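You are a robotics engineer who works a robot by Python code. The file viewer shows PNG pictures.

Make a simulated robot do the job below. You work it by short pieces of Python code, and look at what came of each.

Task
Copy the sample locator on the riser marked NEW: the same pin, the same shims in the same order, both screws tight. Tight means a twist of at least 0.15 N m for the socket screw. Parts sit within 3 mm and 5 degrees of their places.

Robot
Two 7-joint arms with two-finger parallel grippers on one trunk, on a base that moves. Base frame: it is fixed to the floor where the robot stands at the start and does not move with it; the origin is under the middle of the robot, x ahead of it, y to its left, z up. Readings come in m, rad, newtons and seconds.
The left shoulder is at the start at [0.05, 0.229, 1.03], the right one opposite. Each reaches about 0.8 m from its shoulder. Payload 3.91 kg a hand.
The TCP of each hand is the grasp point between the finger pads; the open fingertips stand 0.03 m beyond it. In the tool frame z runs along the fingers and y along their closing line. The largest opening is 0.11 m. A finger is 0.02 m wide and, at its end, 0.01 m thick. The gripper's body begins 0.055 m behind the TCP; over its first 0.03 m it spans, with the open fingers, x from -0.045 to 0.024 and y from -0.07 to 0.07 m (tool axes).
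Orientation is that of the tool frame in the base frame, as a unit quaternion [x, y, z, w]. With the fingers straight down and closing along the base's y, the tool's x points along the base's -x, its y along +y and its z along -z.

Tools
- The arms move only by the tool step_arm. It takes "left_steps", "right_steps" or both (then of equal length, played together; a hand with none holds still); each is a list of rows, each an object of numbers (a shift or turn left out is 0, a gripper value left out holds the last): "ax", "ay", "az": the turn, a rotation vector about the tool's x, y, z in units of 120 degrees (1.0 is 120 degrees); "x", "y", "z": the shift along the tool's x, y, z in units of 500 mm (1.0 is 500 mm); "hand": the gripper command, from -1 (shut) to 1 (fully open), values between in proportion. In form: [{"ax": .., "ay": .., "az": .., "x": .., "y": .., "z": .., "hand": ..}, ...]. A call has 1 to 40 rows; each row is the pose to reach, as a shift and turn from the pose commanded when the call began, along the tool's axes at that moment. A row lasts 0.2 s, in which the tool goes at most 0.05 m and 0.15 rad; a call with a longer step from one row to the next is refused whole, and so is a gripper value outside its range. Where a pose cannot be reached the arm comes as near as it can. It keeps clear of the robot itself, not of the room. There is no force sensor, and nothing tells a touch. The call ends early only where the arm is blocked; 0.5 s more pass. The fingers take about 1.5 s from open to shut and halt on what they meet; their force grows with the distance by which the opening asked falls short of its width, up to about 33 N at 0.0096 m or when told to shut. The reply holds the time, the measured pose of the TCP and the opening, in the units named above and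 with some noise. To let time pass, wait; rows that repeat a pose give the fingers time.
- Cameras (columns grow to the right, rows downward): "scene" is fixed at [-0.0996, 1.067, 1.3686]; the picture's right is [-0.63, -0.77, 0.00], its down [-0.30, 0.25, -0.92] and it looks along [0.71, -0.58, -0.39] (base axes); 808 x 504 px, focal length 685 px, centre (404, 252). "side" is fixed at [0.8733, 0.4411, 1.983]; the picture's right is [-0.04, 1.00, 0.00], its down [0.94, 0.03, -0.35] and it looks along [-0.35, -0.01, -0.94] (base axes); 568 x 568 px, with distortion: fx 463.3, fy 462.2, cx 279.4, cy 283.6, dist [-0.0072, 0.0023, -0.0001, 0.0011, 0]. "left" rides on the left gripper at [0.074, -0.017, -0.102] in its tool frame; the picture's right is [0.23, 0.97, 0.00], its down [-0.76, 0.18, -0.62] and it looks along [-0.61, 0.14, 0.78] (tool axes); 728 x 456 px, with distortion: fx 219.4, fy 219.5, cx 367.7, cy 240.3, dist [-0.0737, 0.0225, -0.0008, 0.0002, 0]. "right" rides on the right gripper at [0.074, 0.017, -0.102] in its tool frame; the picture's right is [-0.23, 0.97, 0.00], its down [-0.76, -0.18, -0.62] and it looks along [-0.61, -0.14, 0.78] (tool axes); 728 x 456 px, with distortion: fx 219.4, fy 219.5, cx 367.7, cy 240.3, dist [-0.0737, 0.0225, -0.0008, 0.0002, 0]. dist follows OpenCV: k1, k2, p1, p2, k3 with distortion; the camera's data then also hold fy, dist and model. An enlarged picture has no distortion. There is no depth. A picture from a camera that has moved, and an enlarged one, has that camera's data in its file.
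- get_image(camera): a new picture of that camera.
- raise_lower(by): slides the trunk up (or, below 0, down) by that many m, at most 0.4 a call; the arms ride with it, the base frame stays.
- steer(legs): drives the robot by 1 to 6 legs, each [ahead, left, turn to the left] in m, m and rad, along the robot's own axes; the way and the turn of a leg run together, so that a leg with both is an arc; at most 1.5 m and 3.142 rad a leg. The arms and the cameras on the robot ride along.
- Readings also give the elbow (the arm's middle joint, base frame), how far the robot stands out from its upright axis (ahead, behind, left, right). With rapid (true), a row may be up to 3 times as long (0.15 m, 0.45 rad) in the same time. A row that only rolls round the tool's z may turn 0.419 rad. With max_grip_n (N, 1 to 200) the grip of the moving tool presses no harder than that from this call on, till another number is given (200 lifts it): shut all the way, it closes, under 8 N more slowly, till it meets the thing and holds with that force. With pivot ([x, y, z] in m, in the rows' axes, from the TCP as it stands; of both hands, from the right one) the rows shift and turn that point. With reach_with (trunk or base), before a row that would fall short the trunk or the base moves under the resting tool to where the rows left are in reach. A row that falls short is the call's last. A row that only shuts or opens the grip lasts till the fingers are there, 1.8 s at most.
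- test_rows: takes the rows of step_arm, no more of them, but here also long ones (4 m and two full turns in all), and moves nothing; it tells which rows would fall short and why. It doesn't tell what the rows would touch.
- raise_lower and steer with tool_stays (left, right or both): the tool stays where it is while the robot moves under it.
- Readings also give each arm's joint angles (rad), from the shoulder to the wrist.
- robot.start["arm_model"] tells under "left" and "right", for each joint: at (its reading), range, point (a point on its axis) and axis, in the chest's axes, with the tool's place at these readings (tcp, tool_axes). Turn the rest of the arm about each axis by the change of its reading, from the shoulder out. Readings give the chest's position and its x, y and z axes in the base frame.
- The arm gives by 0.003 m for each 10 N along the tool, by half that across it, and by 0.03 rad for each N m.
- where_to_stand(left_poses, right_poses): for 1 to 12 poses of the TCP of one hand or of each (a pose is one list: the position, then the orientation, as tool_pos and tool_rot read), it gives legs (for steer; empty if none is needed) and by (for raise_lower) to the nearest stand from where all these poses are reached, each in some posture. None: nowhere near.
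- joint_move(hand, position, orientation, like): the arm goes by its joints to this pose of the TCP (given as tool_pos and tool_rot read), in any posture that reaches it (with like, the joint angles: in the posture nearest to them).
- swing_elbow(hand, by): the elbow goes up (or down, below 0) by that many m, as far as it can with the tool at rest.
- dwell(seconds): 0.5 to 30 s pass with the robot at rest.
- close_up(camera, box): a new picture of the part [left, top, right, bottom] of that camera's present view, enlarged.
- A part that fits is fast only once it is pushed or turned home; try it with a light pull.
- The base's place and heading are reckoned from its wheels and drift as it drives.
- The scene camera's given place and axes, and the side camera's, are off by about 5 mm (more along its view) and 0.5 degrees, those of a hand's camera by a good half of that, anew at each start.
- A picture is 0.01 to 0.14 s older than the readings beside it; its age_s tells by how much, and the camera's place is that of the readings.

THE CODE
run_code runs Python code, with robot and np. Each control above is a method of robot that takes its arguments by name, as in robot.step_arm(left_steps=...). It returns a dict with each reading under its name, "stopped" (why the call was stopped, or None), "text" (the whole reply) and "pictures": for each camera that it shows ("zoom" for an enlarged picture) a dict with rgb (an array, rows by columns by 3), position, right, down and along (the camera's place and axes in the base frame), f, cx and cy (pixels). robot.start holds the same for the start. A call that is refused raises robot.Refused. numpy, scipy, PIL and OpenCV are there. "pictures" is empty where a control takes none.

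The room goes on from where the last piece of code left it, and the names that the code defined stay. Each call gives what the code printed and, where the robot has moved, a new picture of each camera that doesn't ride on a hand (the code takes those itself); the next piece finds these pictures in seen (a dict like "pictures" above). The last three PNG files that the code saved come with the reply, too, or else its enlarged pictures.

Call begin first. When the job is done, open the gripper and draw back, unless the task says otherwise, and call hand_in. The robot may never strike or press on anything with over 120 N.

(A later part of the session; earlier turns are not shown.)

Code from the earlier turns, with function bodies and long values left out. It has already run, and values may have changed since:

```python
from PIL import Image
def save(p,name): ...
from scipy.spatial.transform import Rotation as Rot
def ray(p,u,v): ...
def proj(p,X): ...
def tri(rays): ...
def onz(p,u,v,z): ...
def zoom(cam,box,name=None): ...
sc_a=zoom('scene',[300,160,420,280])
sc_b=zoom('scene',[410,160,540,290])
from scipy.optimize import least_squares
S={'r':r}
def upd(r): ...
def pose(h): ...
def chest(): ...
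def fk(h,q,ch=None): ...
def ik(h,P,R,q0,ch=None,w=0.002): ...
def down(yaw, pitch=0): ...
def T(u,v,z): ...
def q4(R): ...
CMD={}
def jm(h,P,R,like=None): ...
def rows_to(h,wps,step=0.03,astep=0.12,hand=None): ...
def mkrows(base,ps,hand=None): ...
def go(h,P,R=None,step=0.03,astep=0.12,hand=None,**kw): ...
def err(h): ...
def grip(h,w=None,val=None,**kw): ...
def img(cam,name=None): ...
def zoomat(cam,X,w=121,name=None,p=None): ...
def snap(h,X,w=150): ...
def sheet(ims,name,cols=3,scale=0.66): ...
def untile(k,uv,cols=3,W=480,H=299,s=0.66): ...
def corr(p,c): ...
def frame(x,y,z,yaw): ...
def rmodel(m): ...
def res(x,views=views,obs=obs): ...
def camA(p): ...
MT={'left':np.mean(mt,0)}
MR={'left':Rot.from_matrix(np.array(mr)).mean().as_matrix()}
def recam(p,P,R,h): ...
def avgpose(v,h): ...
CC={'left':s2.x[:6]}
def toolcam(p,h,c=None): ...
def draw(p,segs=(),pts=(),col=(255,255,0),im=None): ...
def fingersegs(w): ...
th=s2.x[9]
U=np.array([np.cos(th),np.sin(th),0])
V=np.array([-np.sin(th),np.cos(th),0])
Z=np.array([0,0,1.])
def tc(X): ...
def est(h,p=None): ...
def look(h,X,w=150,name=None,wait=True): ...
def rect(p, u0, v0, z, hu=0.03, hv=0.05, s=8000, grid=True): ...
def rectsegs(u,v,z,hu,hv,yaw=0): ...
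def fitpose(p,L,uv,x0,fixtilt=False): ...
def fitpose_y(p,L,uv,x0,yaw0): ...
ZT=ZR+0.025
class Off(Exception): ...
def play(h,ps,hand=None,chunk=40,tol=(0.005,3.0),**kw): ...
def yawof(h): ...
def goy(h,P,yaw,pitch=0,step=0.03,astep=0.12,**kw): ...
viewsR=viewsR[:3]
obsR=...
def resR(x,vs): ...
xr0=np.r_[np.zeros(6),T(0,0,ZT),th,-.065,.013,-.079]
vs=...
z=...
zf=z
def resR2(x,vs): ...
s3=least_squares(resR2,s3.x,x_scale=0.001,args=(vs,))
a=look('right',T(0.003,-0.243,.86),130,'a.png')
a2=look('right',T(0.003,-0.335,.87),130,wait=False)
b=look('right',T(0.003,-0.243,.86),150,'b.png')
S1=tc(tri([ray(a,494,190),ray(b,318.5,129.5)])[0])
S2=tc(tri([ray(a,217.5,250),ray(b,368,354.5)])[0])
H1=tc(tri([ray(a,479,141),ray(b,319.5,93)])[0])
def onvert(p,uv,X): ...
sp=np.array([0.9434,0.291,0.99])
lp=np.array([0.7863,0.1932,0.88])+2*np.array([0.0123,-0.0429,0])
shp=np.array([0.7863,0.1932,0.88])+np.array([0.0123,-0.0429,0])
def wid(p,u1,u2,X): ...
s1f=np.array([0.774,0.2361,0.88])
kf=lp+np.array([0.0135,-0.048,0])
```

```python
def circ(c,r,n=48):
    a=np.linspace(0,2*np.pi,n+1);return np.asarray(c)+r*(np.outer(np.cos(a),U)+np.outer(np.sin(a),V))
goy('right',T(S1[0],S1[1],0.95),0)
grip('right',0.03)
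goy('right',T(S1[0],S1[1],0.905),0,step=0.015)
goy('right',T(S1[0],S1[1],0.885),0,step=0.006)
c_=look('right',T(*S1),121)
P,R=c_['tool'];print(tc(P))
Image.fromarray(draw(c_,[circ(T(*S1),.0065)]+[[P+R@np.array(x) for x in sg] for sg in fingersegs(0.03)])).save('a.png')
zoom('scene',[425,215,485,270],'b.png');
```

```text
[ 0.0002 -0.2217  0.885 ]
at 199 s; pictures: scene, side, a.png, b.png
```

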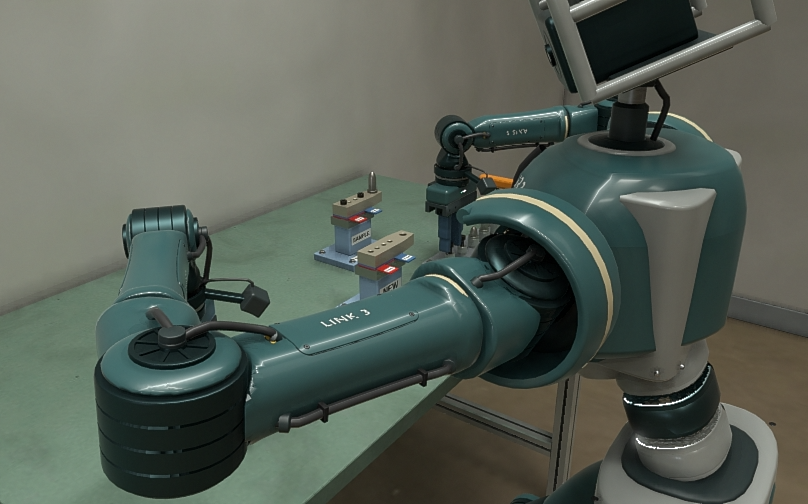

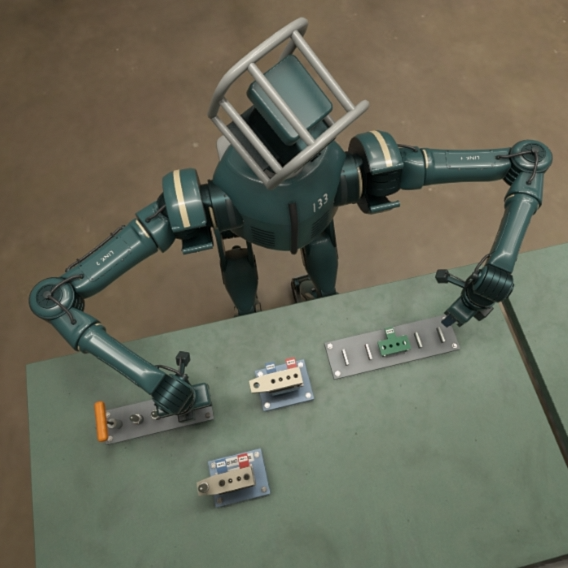

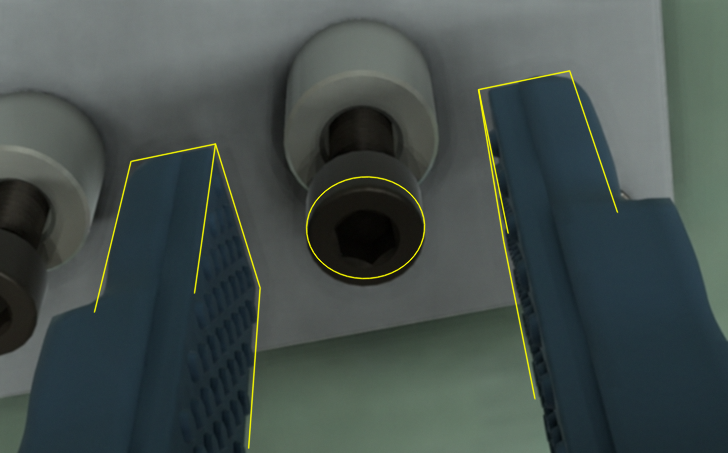

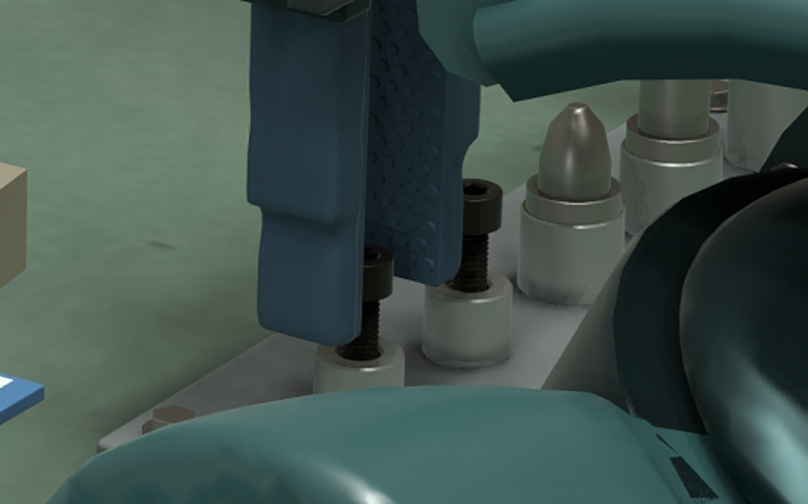

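```python
print(S['r']['chest position'])
print(grip('right',val=-1,max_grip_n=20));r=upd(robot.dwell(seconds=0.7));print(r['right_grip_width'])
goy('right',T(S1[0],S1[1],0.905),0,step=0.004)
goy('right',T(S1[0],S1[1],1.005),0,step=0.02)
goy('right',T(0,-0.06,1.005),0)
c_=look('right',CMD['right'][0]-0.03*Z,121,'a.png');print(S['r']['right_grip_width'],S['r']['chest position'])
zoom('scene',[360,185,440,260],'b.png');
```

```text
[0.2803, 0.4068, 1.0845]
0.0121
0.0121
0.0121 [0.2804, 0.4068, 1.0845]
at 206 s; pictures: scene, side, a.png, b.png
```

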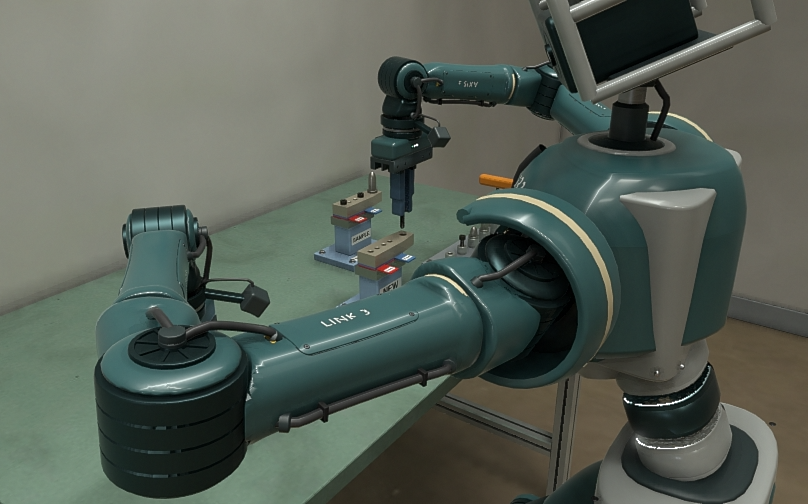

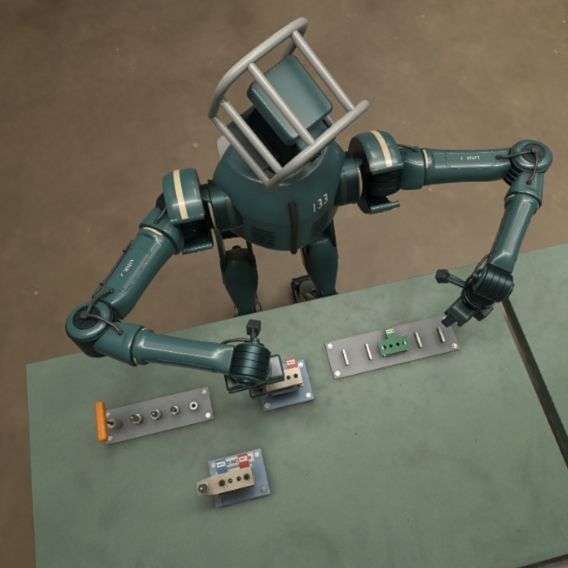

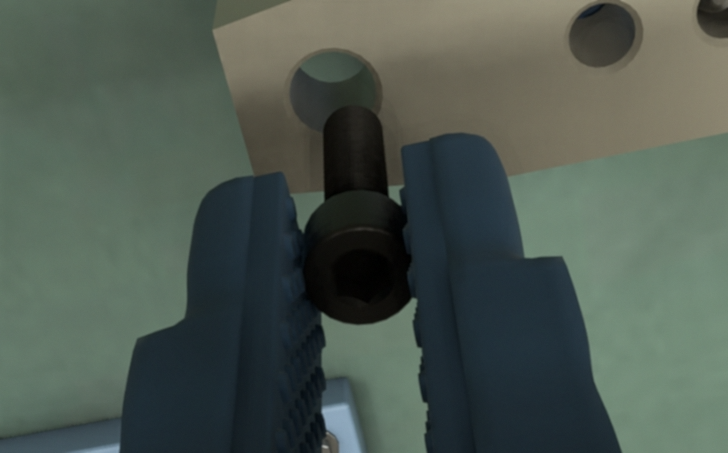

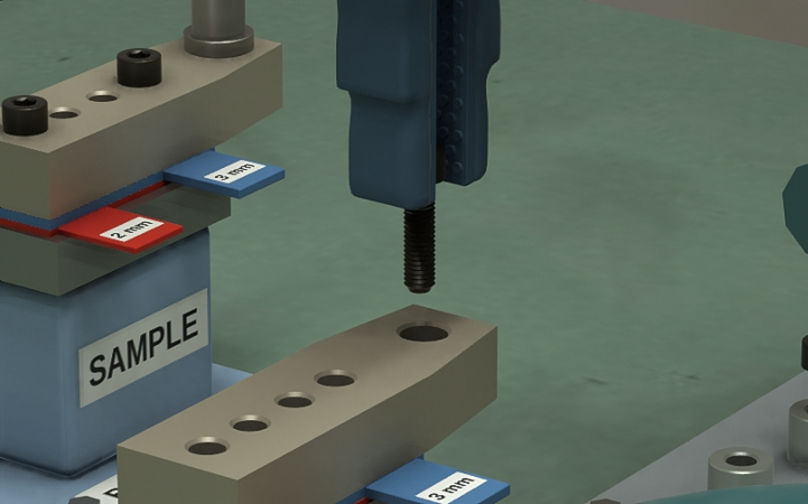

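```python
def intool(p,uv,zt):
    P,R=p['tool'];o,d=ray(p,*uv);o=R.T@(o-P);d=R.T@d;return o+d*(zt-o[2])/d[2]
print(intool(c_,(359,274),0.021)*1000,intool(c_,(353,132),0.058)*1000)
BR=tc(s3.x[6:9]);print(BR)
HP=BR+[0,0.026,0];HM=BR+[0,-0.026,0];HPIN=BR+[0,-0.0648,0]
goy('right',T(HP[0],HP[1],1.005),0)
goy('right',T(HP[0],HP[1],0.9955),0,step=0.004)
c_=look('right',T(*HP),121);P,R=c_['tool']
Image.fromarray(draw(c_,[circ(T(*HP),.0055),circ(T(*(BR+[0,.009,0])),.0055),circ(P-0.021*Z,.0065),circ(P-0.058*Z,.004)])).save('a.png');print(tc(P))
zoom('scene',[345,220,405,275],'b.png');
```

```text
[-0.0902  0.0225 21.    ] [-0.6136 -0.0386 58.    ]
[0.0009 0.0011 0.933 ]
[0.0005 0.027  0.9952]
at 208 s; pictures: scene, side, a.png, b.png
```

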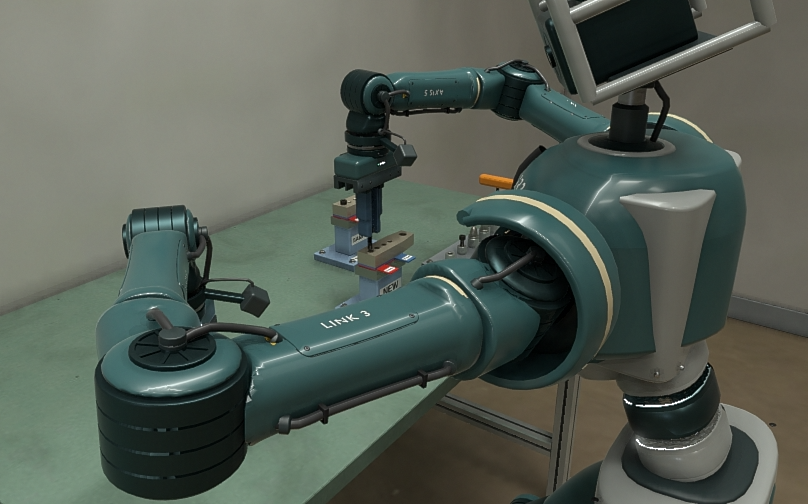

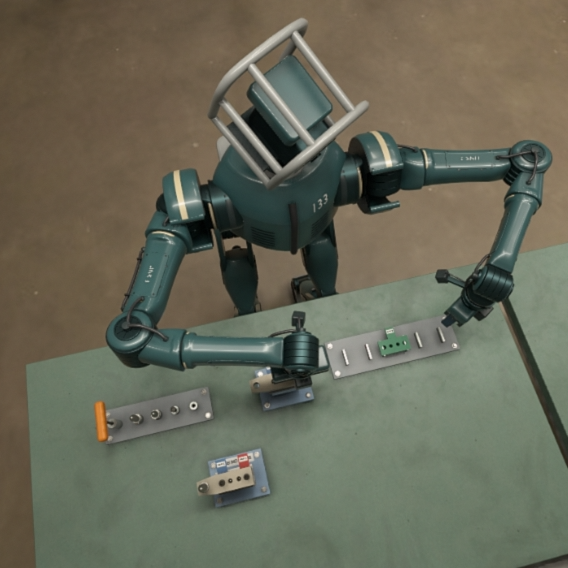

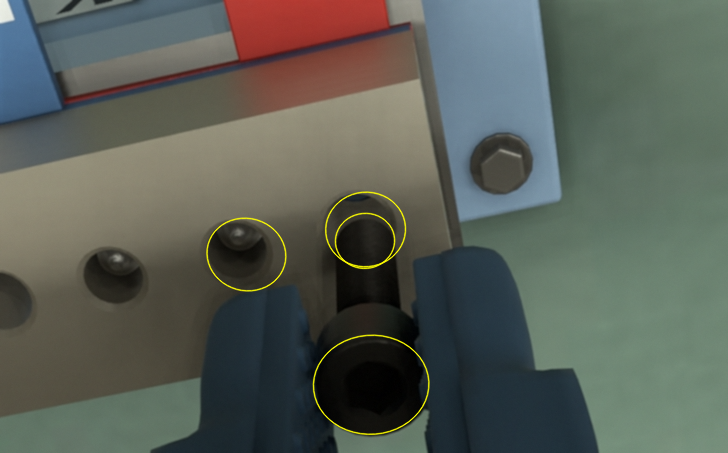

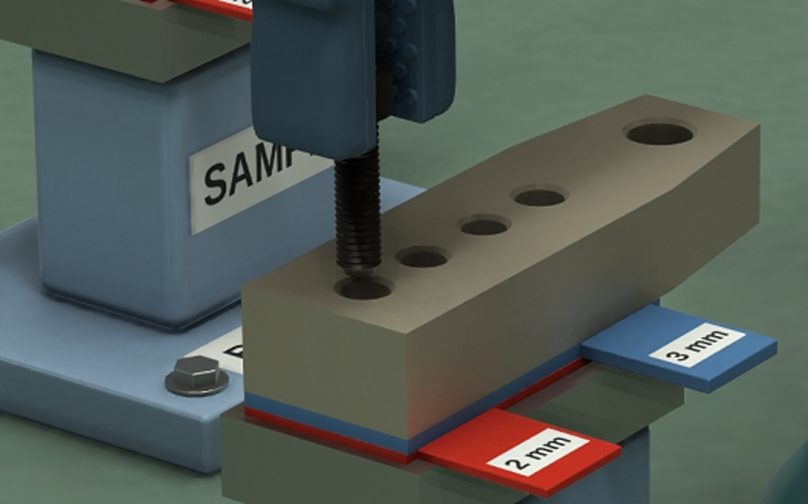

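```python
hp=HP[:2]+[-0.0007,-0.0005]
goy('right',T(*hp,0.9955),0)
goy('right',T(*hp,0.985),0,step=0.002)
za=zoom('scene',[345,220,405,275])
goy('right',T(*hp,0.970),0,step=0.002)
c_=look('right',T(*HP)+0.01*Z,121);P,R=c_['tool']
Image.fromarray(draw(c_,[circ(T(*HP),.0055),circ(T(*(BR+[0,.009,0])),.0055),circ(P-0.021*Z,.0065)])).save('a.png');print(tc(P),err('right'))
zb=zoom('scene',[345,220,405,275]);sheet([za['rgb'],zb['rgb']],'b.png',2,1)
```

```text
[0.     0.026  0.9694] (array([0.1631, 0.8399, 0.1   ]), array([0.    , 0.    , 0.1176]))
at 212 s; pictures: scene, side, a.png, b.png
```

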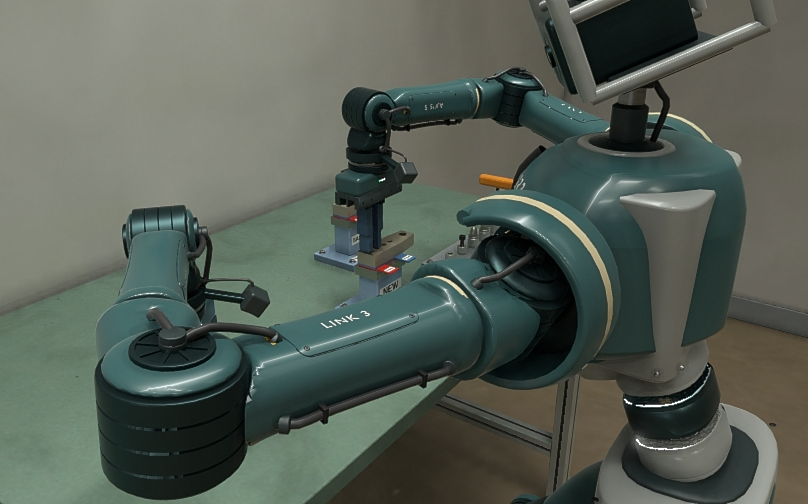

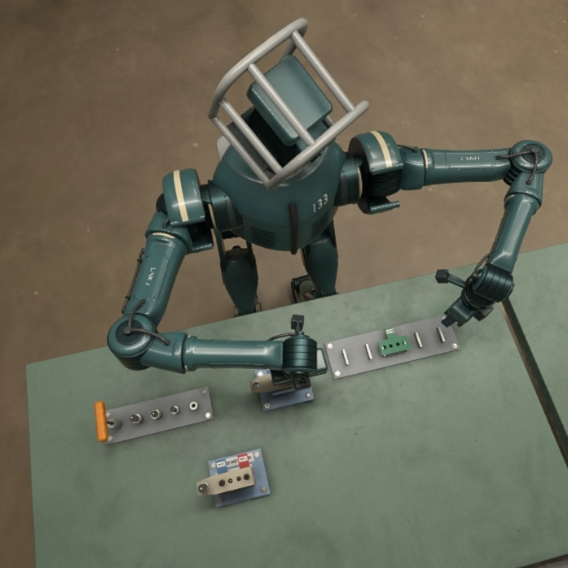

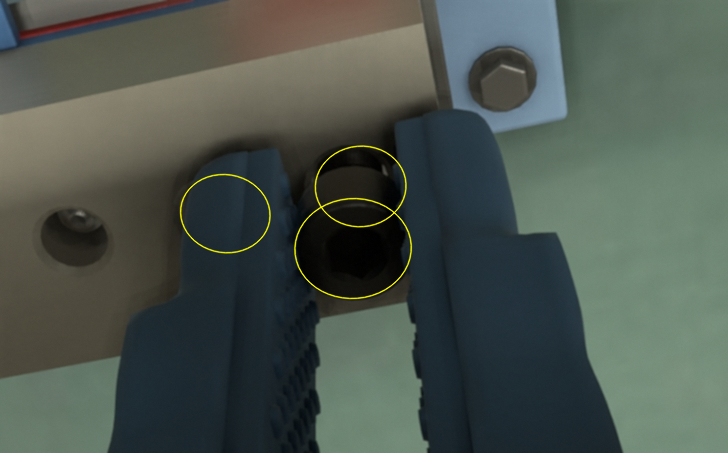

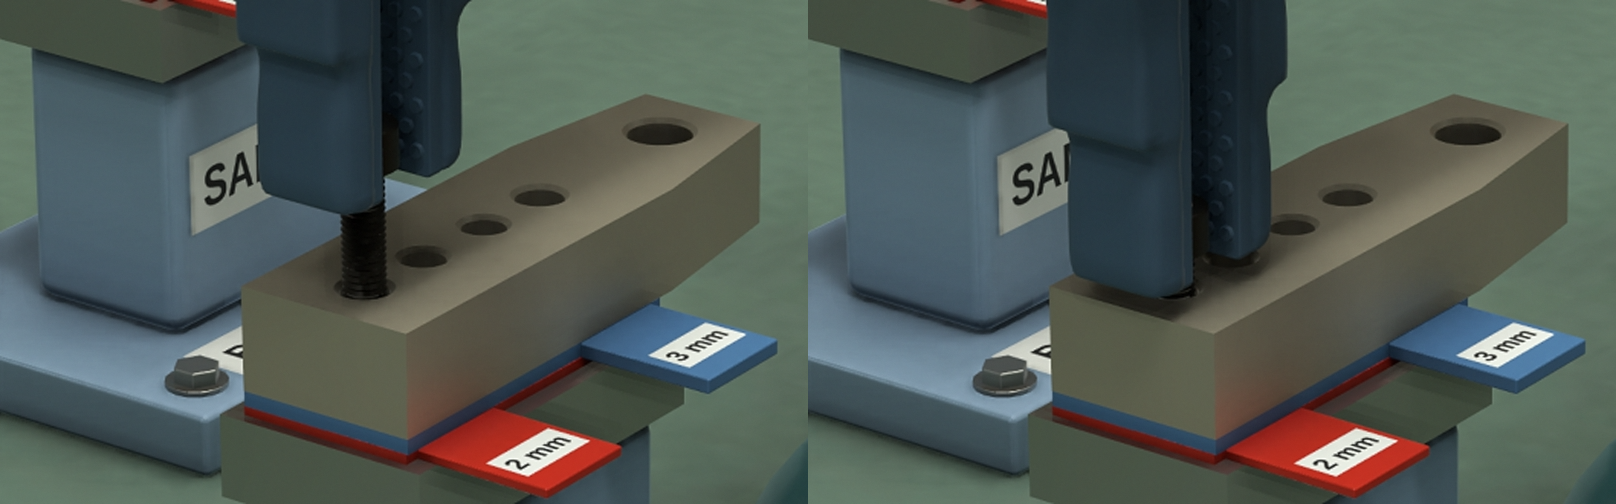

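```python
goy('right',T(*hp,0.968),0,step=0.001)
grip('right',0.024)
goy('right',T(*hp,0.99),45,step=0.01)
SB=[352,228,412,268]
za=zoom('scene',SB,'b.png')
c_=look('right',T(*HP)+0.01*Z,121,'a.png');print(S['r']['right_joint angles'],za['f'])
```

```text
[1.78, 0.447, -1.524, 1.738, -1.36, 1.669, -2.625] 8626.5
at 216 s; pictures: scene, side, b.png, a.png
```

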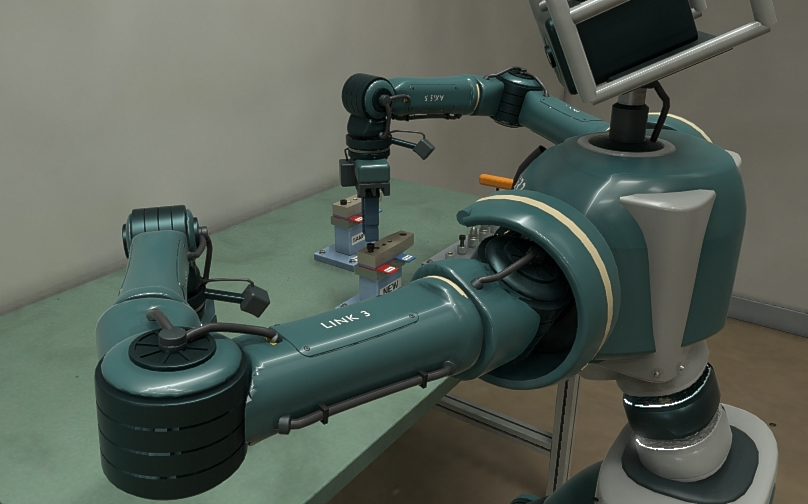

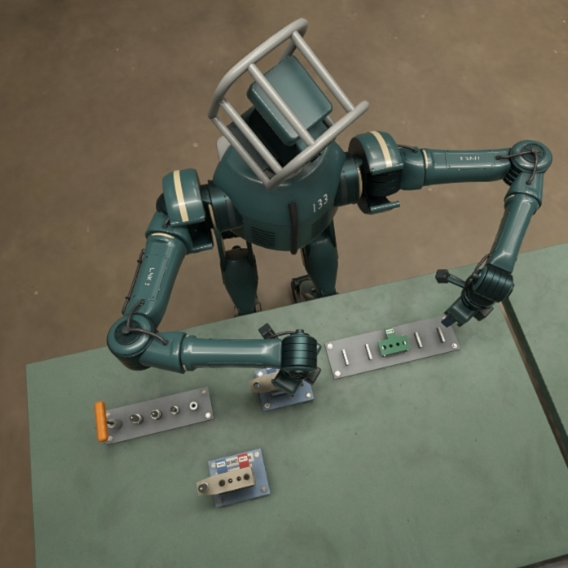

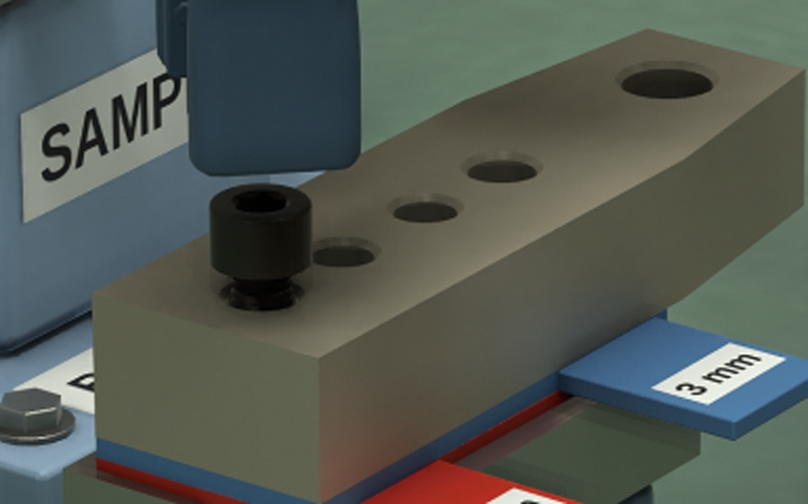

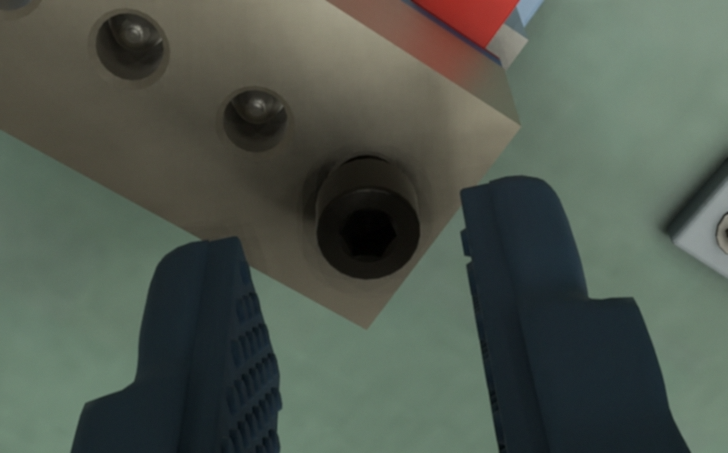

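```python
print(tc(onz(c_,368,233,0.9463))*1000,tc(c_['tool'][0])*1000,hp)
def turn(h,P0,y0,y1,dz,astep=0.14,**kw):
    n=int(np.ceil(abs(np.radians(y1-y0))/astep))
    ps=[(P0+Z*dz*i/n,down(th+np.radians(y0+(y1-y0)*i/n))) for i in range(1,n+1)]
    return play(h,ps,**kw)
def stroke(c,ztop,y0=55,y1=-270,depth=0.0065,press=0.001,F=15,pitch=0.00125):
    zg=ztop-depth+0.03
    goy('right',T(*c,max(zg,CMD['right'][0][2])),y0,astep=0.149)
    goy('right',T(*c,zg),y0,step=0.005)
    w=grip('right',val=-1,max_grip_n=F)
    goy('right',T(*c,zg-press),y0)
    r=turn('right',T(*c,zg-press),y0,y1,-pitch*abs(y1-y0)/360)
    print('w',w,r['right_grip_width'],err('right'),r['right_joint angles'],r['clock'])
    grip('right',0.024)
stroke(hp,0.9463)
goy('right',T(*hp,0.99),-270,step=0.01)
zb=zoom('scene',SB,'b.png')
c_=look('right',T(*HP)+0.01*Z,121,'a.png')
```

```text
[ -0.4181  26.6405 946.3   ] [  0.1728  25.8064 989.4798] [0.0002 0.0266]
w 0.012 0.0121 (array([ 1.7631, -0.3601,  0.1285]), array([-0.047 , -0.2519, -0.2268])) [2.121, 0.379, -2.007, 1.761, -1.098, 1.293, 2.779] 228.7
at 231 s; pictures: scene, side, b.png, a.png
```

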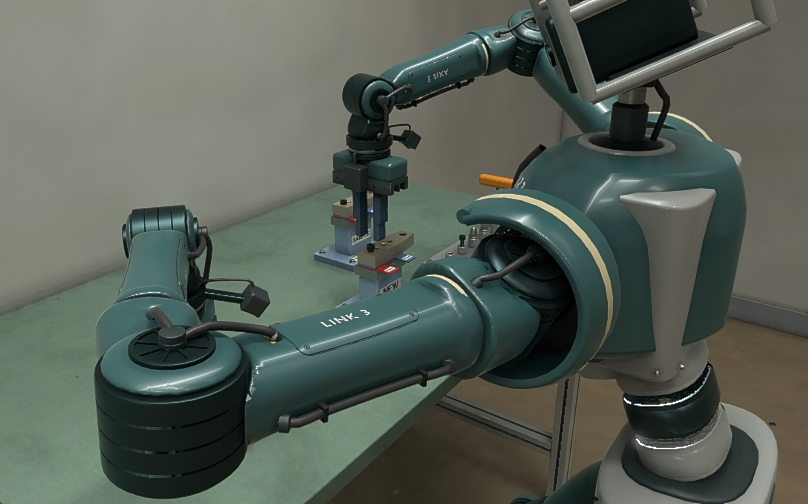

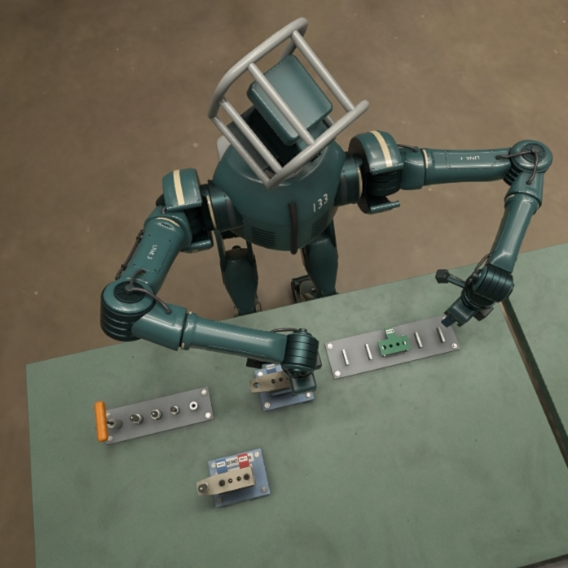

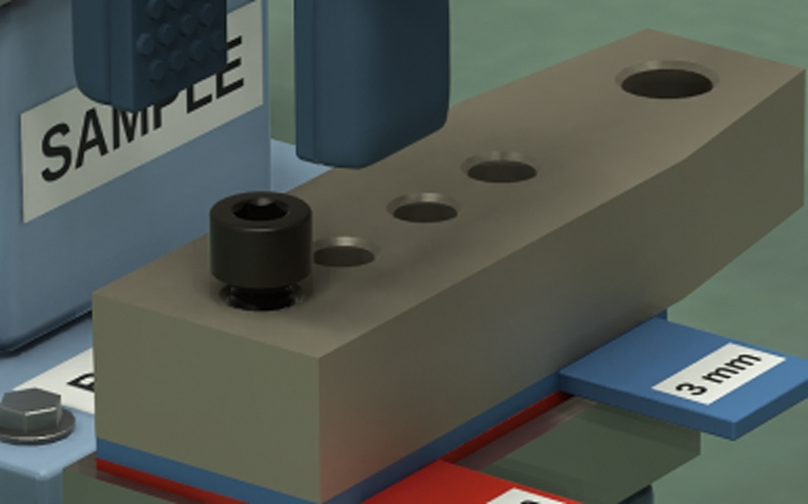

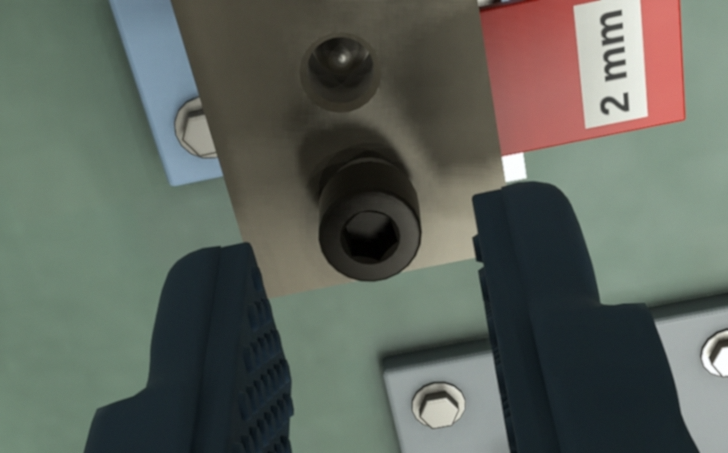

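```python
hp=np.array([0.0,0.0267])
ims=[]
for zt in (0.9452,0.9441):
    stroke(hp,zt)
    goy('right',T(*hp,0.985),-270,step=0.01)
    ims.append(zoom('scene',SB)['rgb'])
sheet(ims,'b.png',2,1)
```

```text
w 0.0121 0.0121 (array([1.765 , 0.3116, 1.1285]), array([-0.0914,  0.0692, -0.3875])) [2.03, 0.407, -1.902, 1.758, -1.178, 1.37, 2.817] 252.8
w 0.0124 0.0123 (array([ 0.965 , -0.6884,  1.0285]), array([ 0.1358, -0.3902, -0.0663])) [1.951, 0.429, -1.799, 1.761, -1.25, 1.447, 2.847] 276.3
at 278 s; pictures: scene, side, b.png
```

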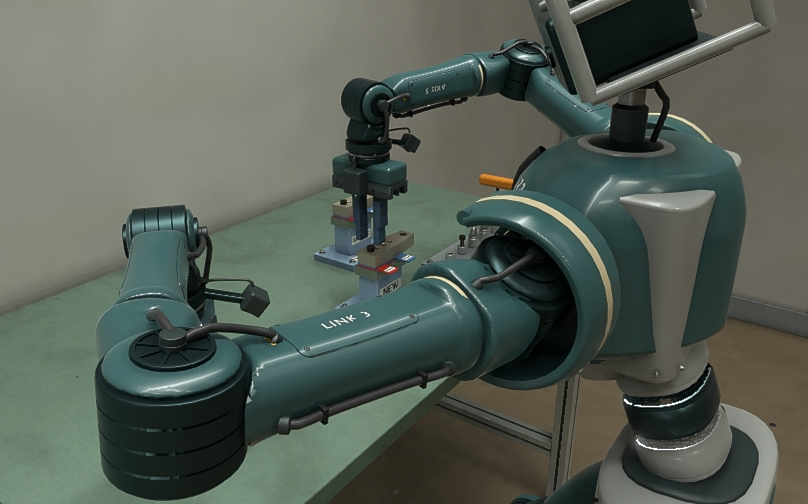

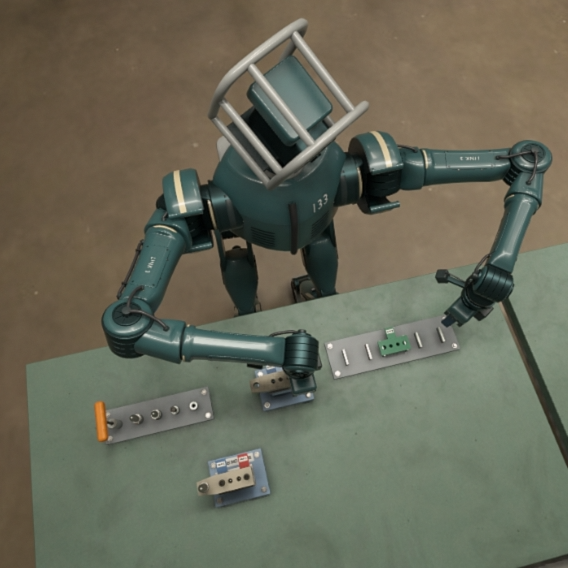

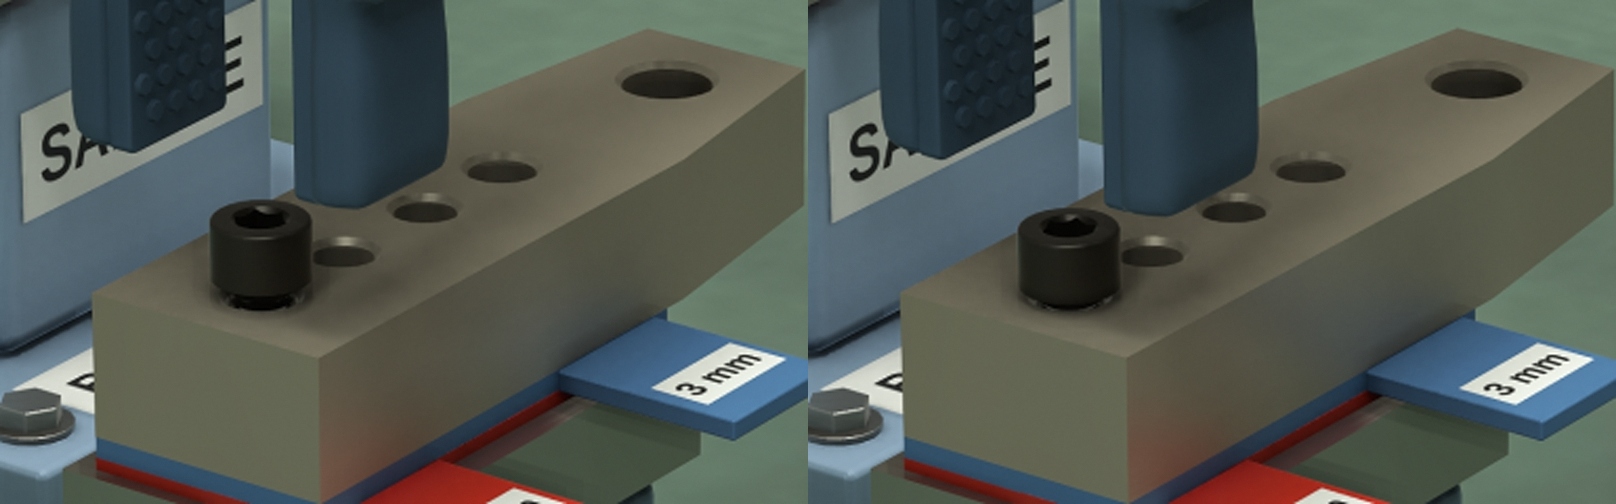

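```python
goy('right',T(*hp,1.01),-270)
goy('right',T(0,-0.10,1.01),0,astep=0.149)
goy('right',T(S2[0],S2[1],1.0),0)
grip('right',0.028)
goy('right',T(S2[0],S2[1],0.905),0,step=0.02)
goy('right',T(S2[0],S2[1],0.885),0,step=0.006)
c_=look('right',T(*S2),121)
P,R=c_['tool'];print(tc(P))
Image.fromarray(draw(c_,[circ(P-0.021*Z,.0065)]+[[P+R@np.array(x) for x in sg] for sg in fingersegs(0.028)])).save('a.png')
```

```text
[-0.0007 -0.2668  0.8849]
at 291 s; pictures: scene, side, a.png
```

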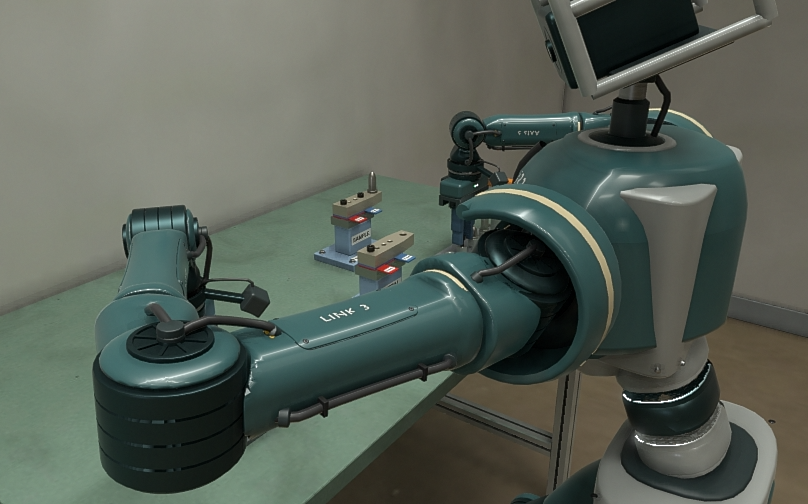

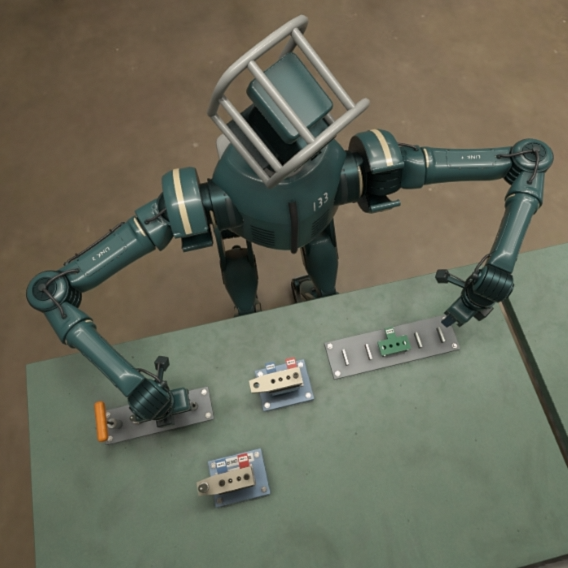

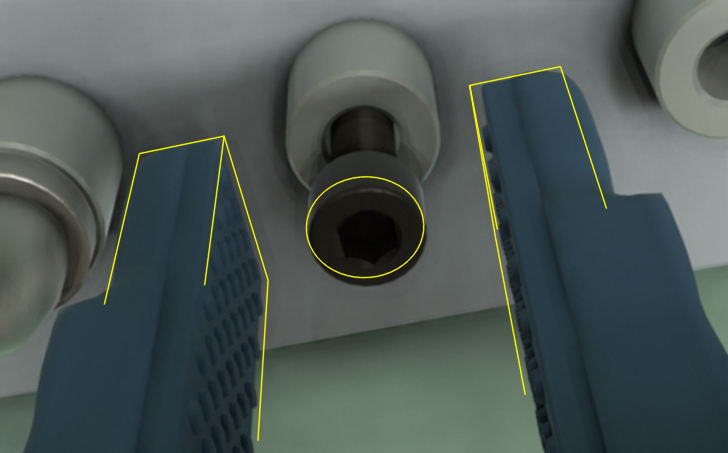

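```python
d=intool(c_,(368,236.5),0.021);print(d*1000)
g=S2[:2]+[-d[0]*0.9,d[1]*0.5]
goy('right',T(*g,0.885),0)
print(grip('right',val=-1,max_grip_n=20));r=upd(robot.dwell(seconds=0.7));print(r['right_grip_width'])
goy('right',T(*g,0.905),0,step=0.004)
goy('right',T(*g,1.01),0,step=0.02)
hm=hp+[0,-0.052]
goy('right',T(*hm,1.01),0)
goy('right',T(*hm,0.9955),0,step=0.004)
c_=look('right',T(*HM)+0.01*Z,121);P,R=c_['tool']
Image.fromarray(draw(c_,[circ(T(*HM),.0055),circ(T(*(BR+[0,-.009,0])),.0055),circ(P-0.021*Z,.0065),circ(P-0.058*Z,.004)])).save('a.png');print(tc(P),S['r']['chest position'])
zoom('scene',[355,218,415,268],'b.png');
```

```text
[-1.1096  0.138  21.    ]
0.0119
0.0119
[-0.     -0.0253  0.9954] [0.2793, 0.4068, 1.0868]
at 300 s; pictures: scene, side, a.png, b.png
```

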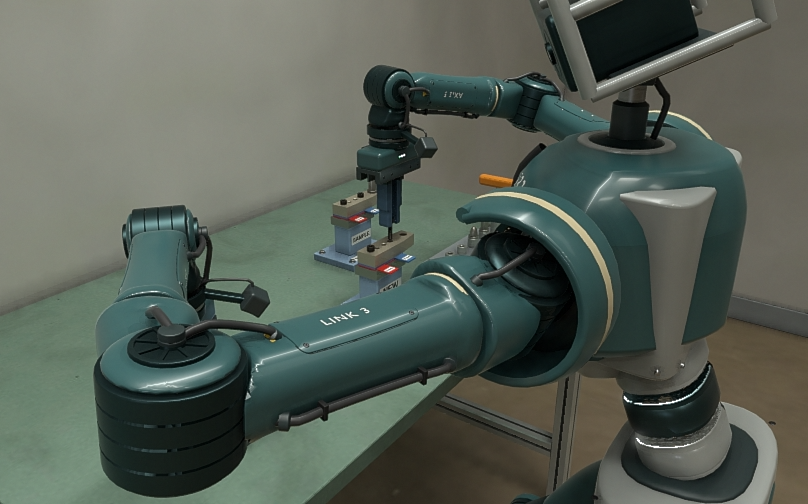

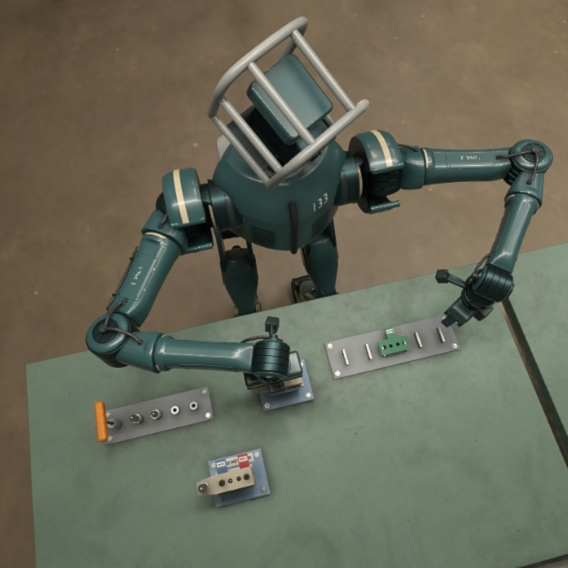

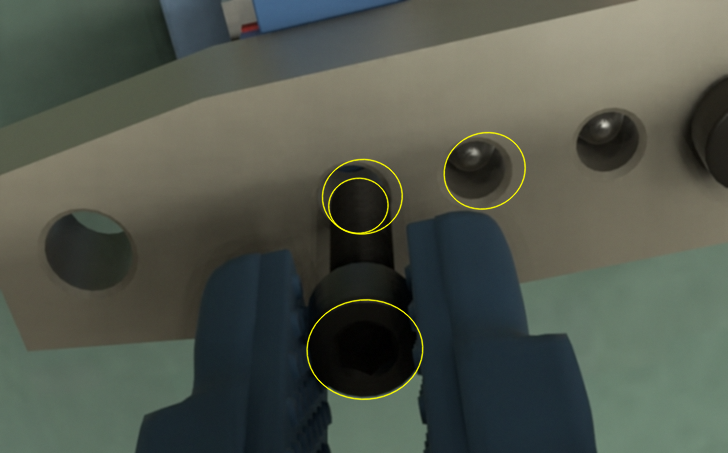

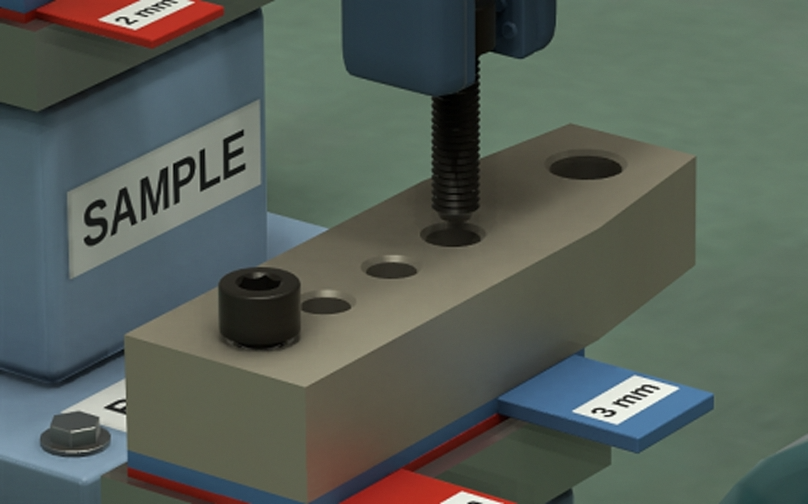

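```python
hm=hm+[0.0008,-0.0007]
goy('right',T(*hm,0.9955),0)
goy('right',T(*hm,0.985),0,step=0.002)
za=zoom('scene',SB)
goy('right',T(*hm,0.970),0,step=0.002)
goy('right',T(*hm,0.968),0,step=0.001);print(err('right'))
grip('right',0.024)
goy('right',T(*hm,0.99),45,step=0.01)
zb=zoom('scene',SB);sheet([za['rgb'],zb['rgb']],'b.png',2,1)
c_=look('right',T(*HM)+0.01*Z,121,'a.png')
```

```text
(array([ 1.4871, -0.0851, -0.7   ]), array([ 0.1292, -0.0978, -0.1252]))
at 308 s; pictures: scene, side, b.png, a.png
```

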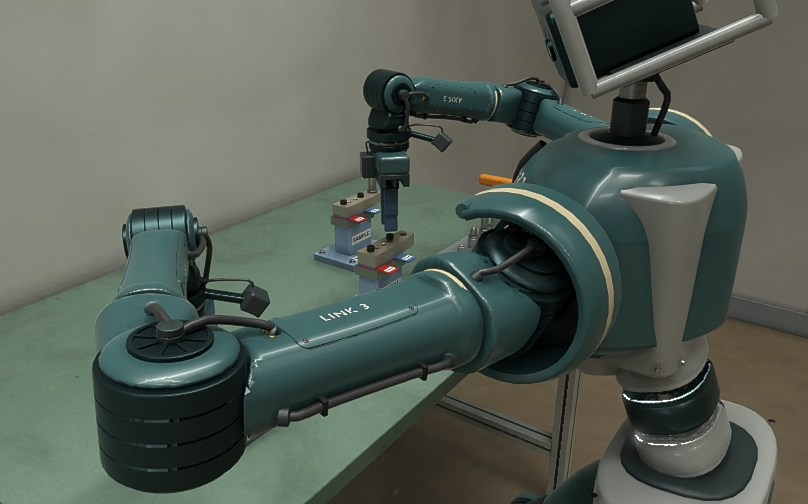

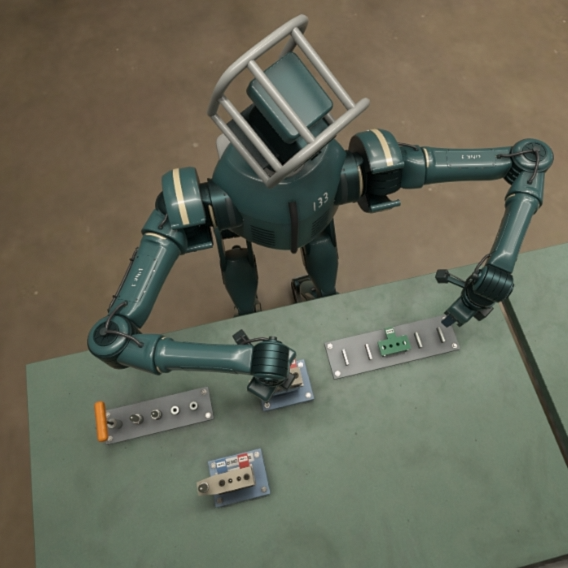

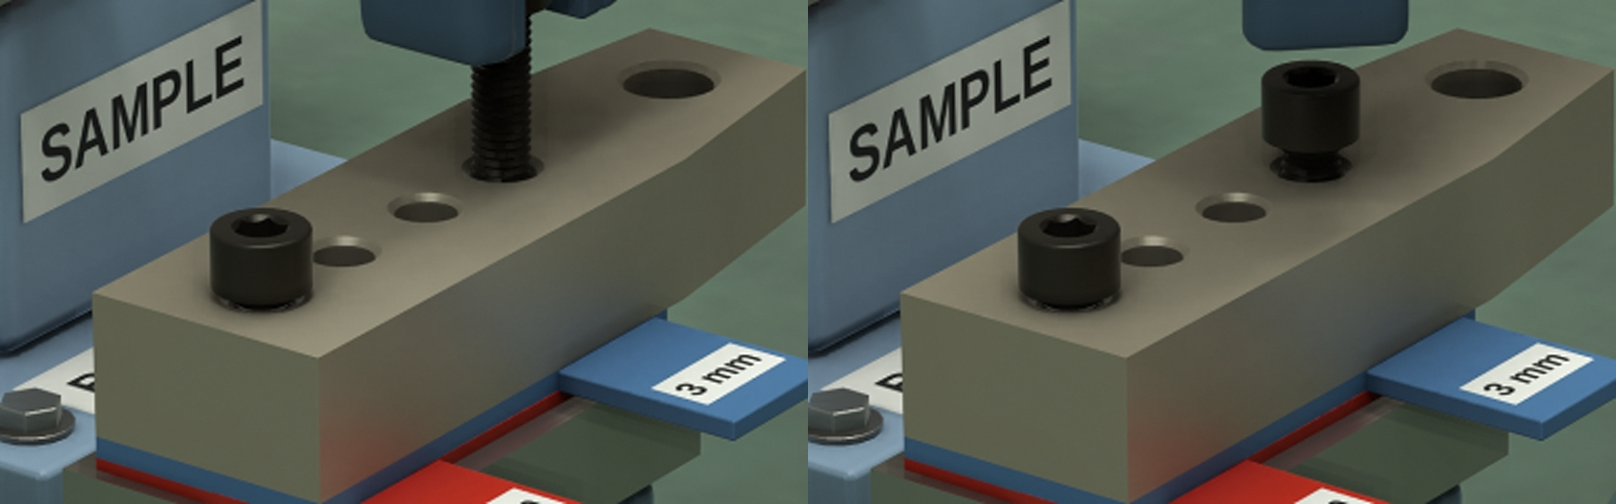

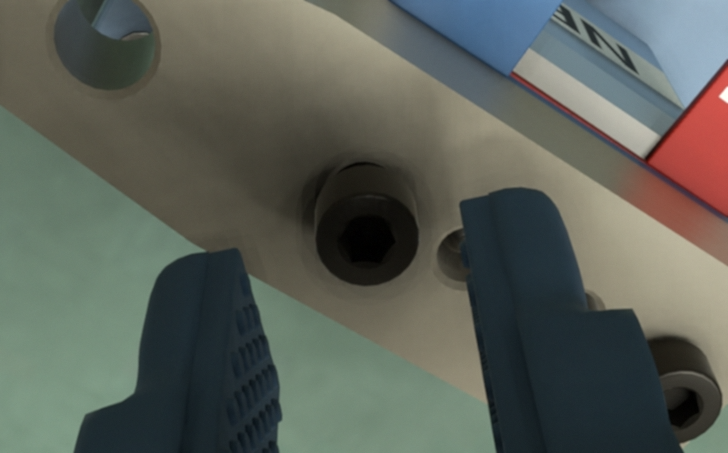

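```python
print(tc(onz(c_,366.5,239.5,0.9463))*1000,tc(c_['tool'][0])*1000,hm,S['r']['right_joint angles'])
hm=np.array([0.0004,-0.0256])
ims=[]
for zt in (0.9463,0.9452):
    stroke(hm,zt,y0=50)
    goy('right',T(*hm,0.987),-270,step=0.01)
    ims.append(zoom('scene',SB)['rgb'])
sheet(ims,'b.png',2,1)
```

```text
[  0.2919 -24.9157 946.3   ] [  1.2899 -25.3099 989.7968] [ 0.0008 -0.026 ] [1.677, 0.595, -1.415, 1.82, -1.429, 1.752, -2.683]
w 0.0118 0.0118 (array([ 0.4806,  0.0385, -0.4889]), array([-0.0914,  0.0692, -0.0663])) [1.873, 0.6, -1.712, 1.838, -1.321, 1.536, 2.787] 320.8
w 0.0121 0.0121 (array([-0.6194,  0.1385,  0.8111]), array([-0.0222,  0.1606, -0.2268])) [1.714, 0.607, -1.548, 1.843, -1.428, 1.641, 2.815] 343.5
at 345 s; pictures: scene, side, b.png
```

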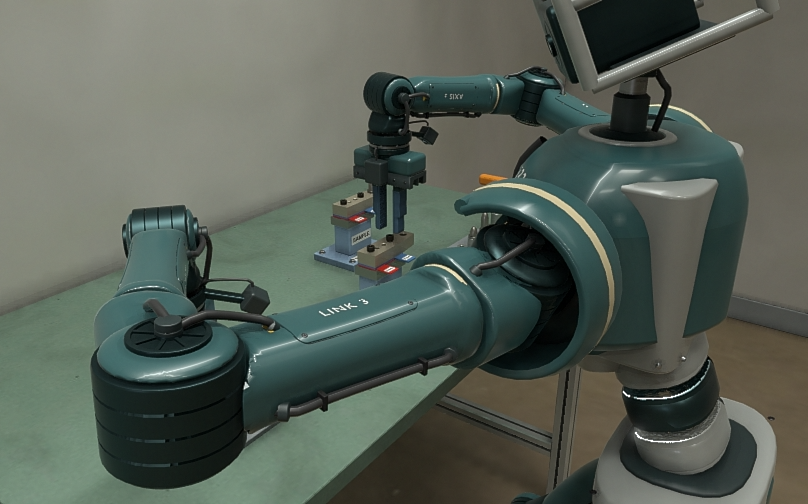

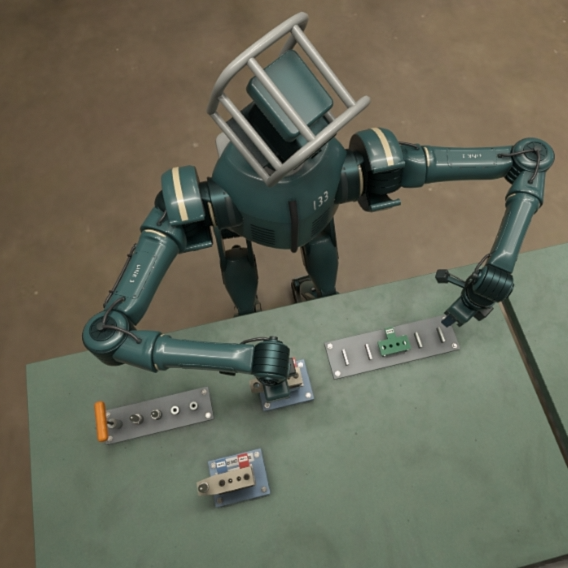

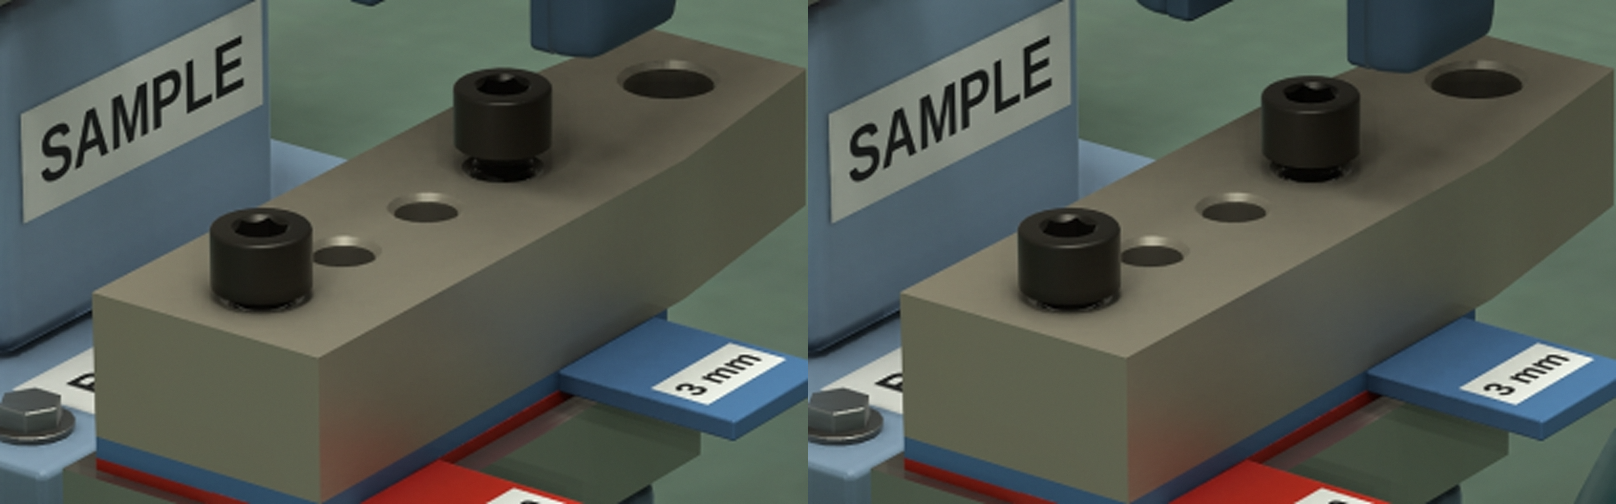

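```python
ims=[];hx=[]
def headpic(c,zt,gain=3.0,wait=True):
    p=look('right',T(*c,zt),121,wait=wait);im=rect(p,c[0],c[1],zt,.009,.009,20000,grid=False)
    return np.clip(im.astype(float)*gain,0,255).astype(np.uint8),p
for zt,dp in ((0.9441,.0065),(0.9430,.0058)):
    stroke(hm,zt,y0=50,depth=dp,press=0.0007)
    goy('right',T(*hm,0.987),-270,step=0.01)
    ims.append(zoom('scene',SB)['rgb']);hx.append(headpic(hm,zt-0.0011)[0])
sheet(ims,'b.png',2,1);sheet(hx,'a.png',2,1);print(S['r']['chest position'])
```

```text
w 0.0126 0.0124 (array([ 0.4806,  0.0385, -1.6889]), array([ 0.0692,  0.0914, -0.0663])) [1.745, 0.609, -1.583, 1.845, -1.407, 1.614, 2.81] 366.2
w 0.0124 0.0123 (array([ 0.5806,  0.2385, -0.6889]), array([ 0.2297,  0.1136, -0.0663])) [1.682, 0.613, -1.527, 1.848, -1.45, 1.644, 2.813] 389.5
[0.2787, 0.408, 1.0987]
at 392 s; pictures: scene, side, b.png, a.png
```

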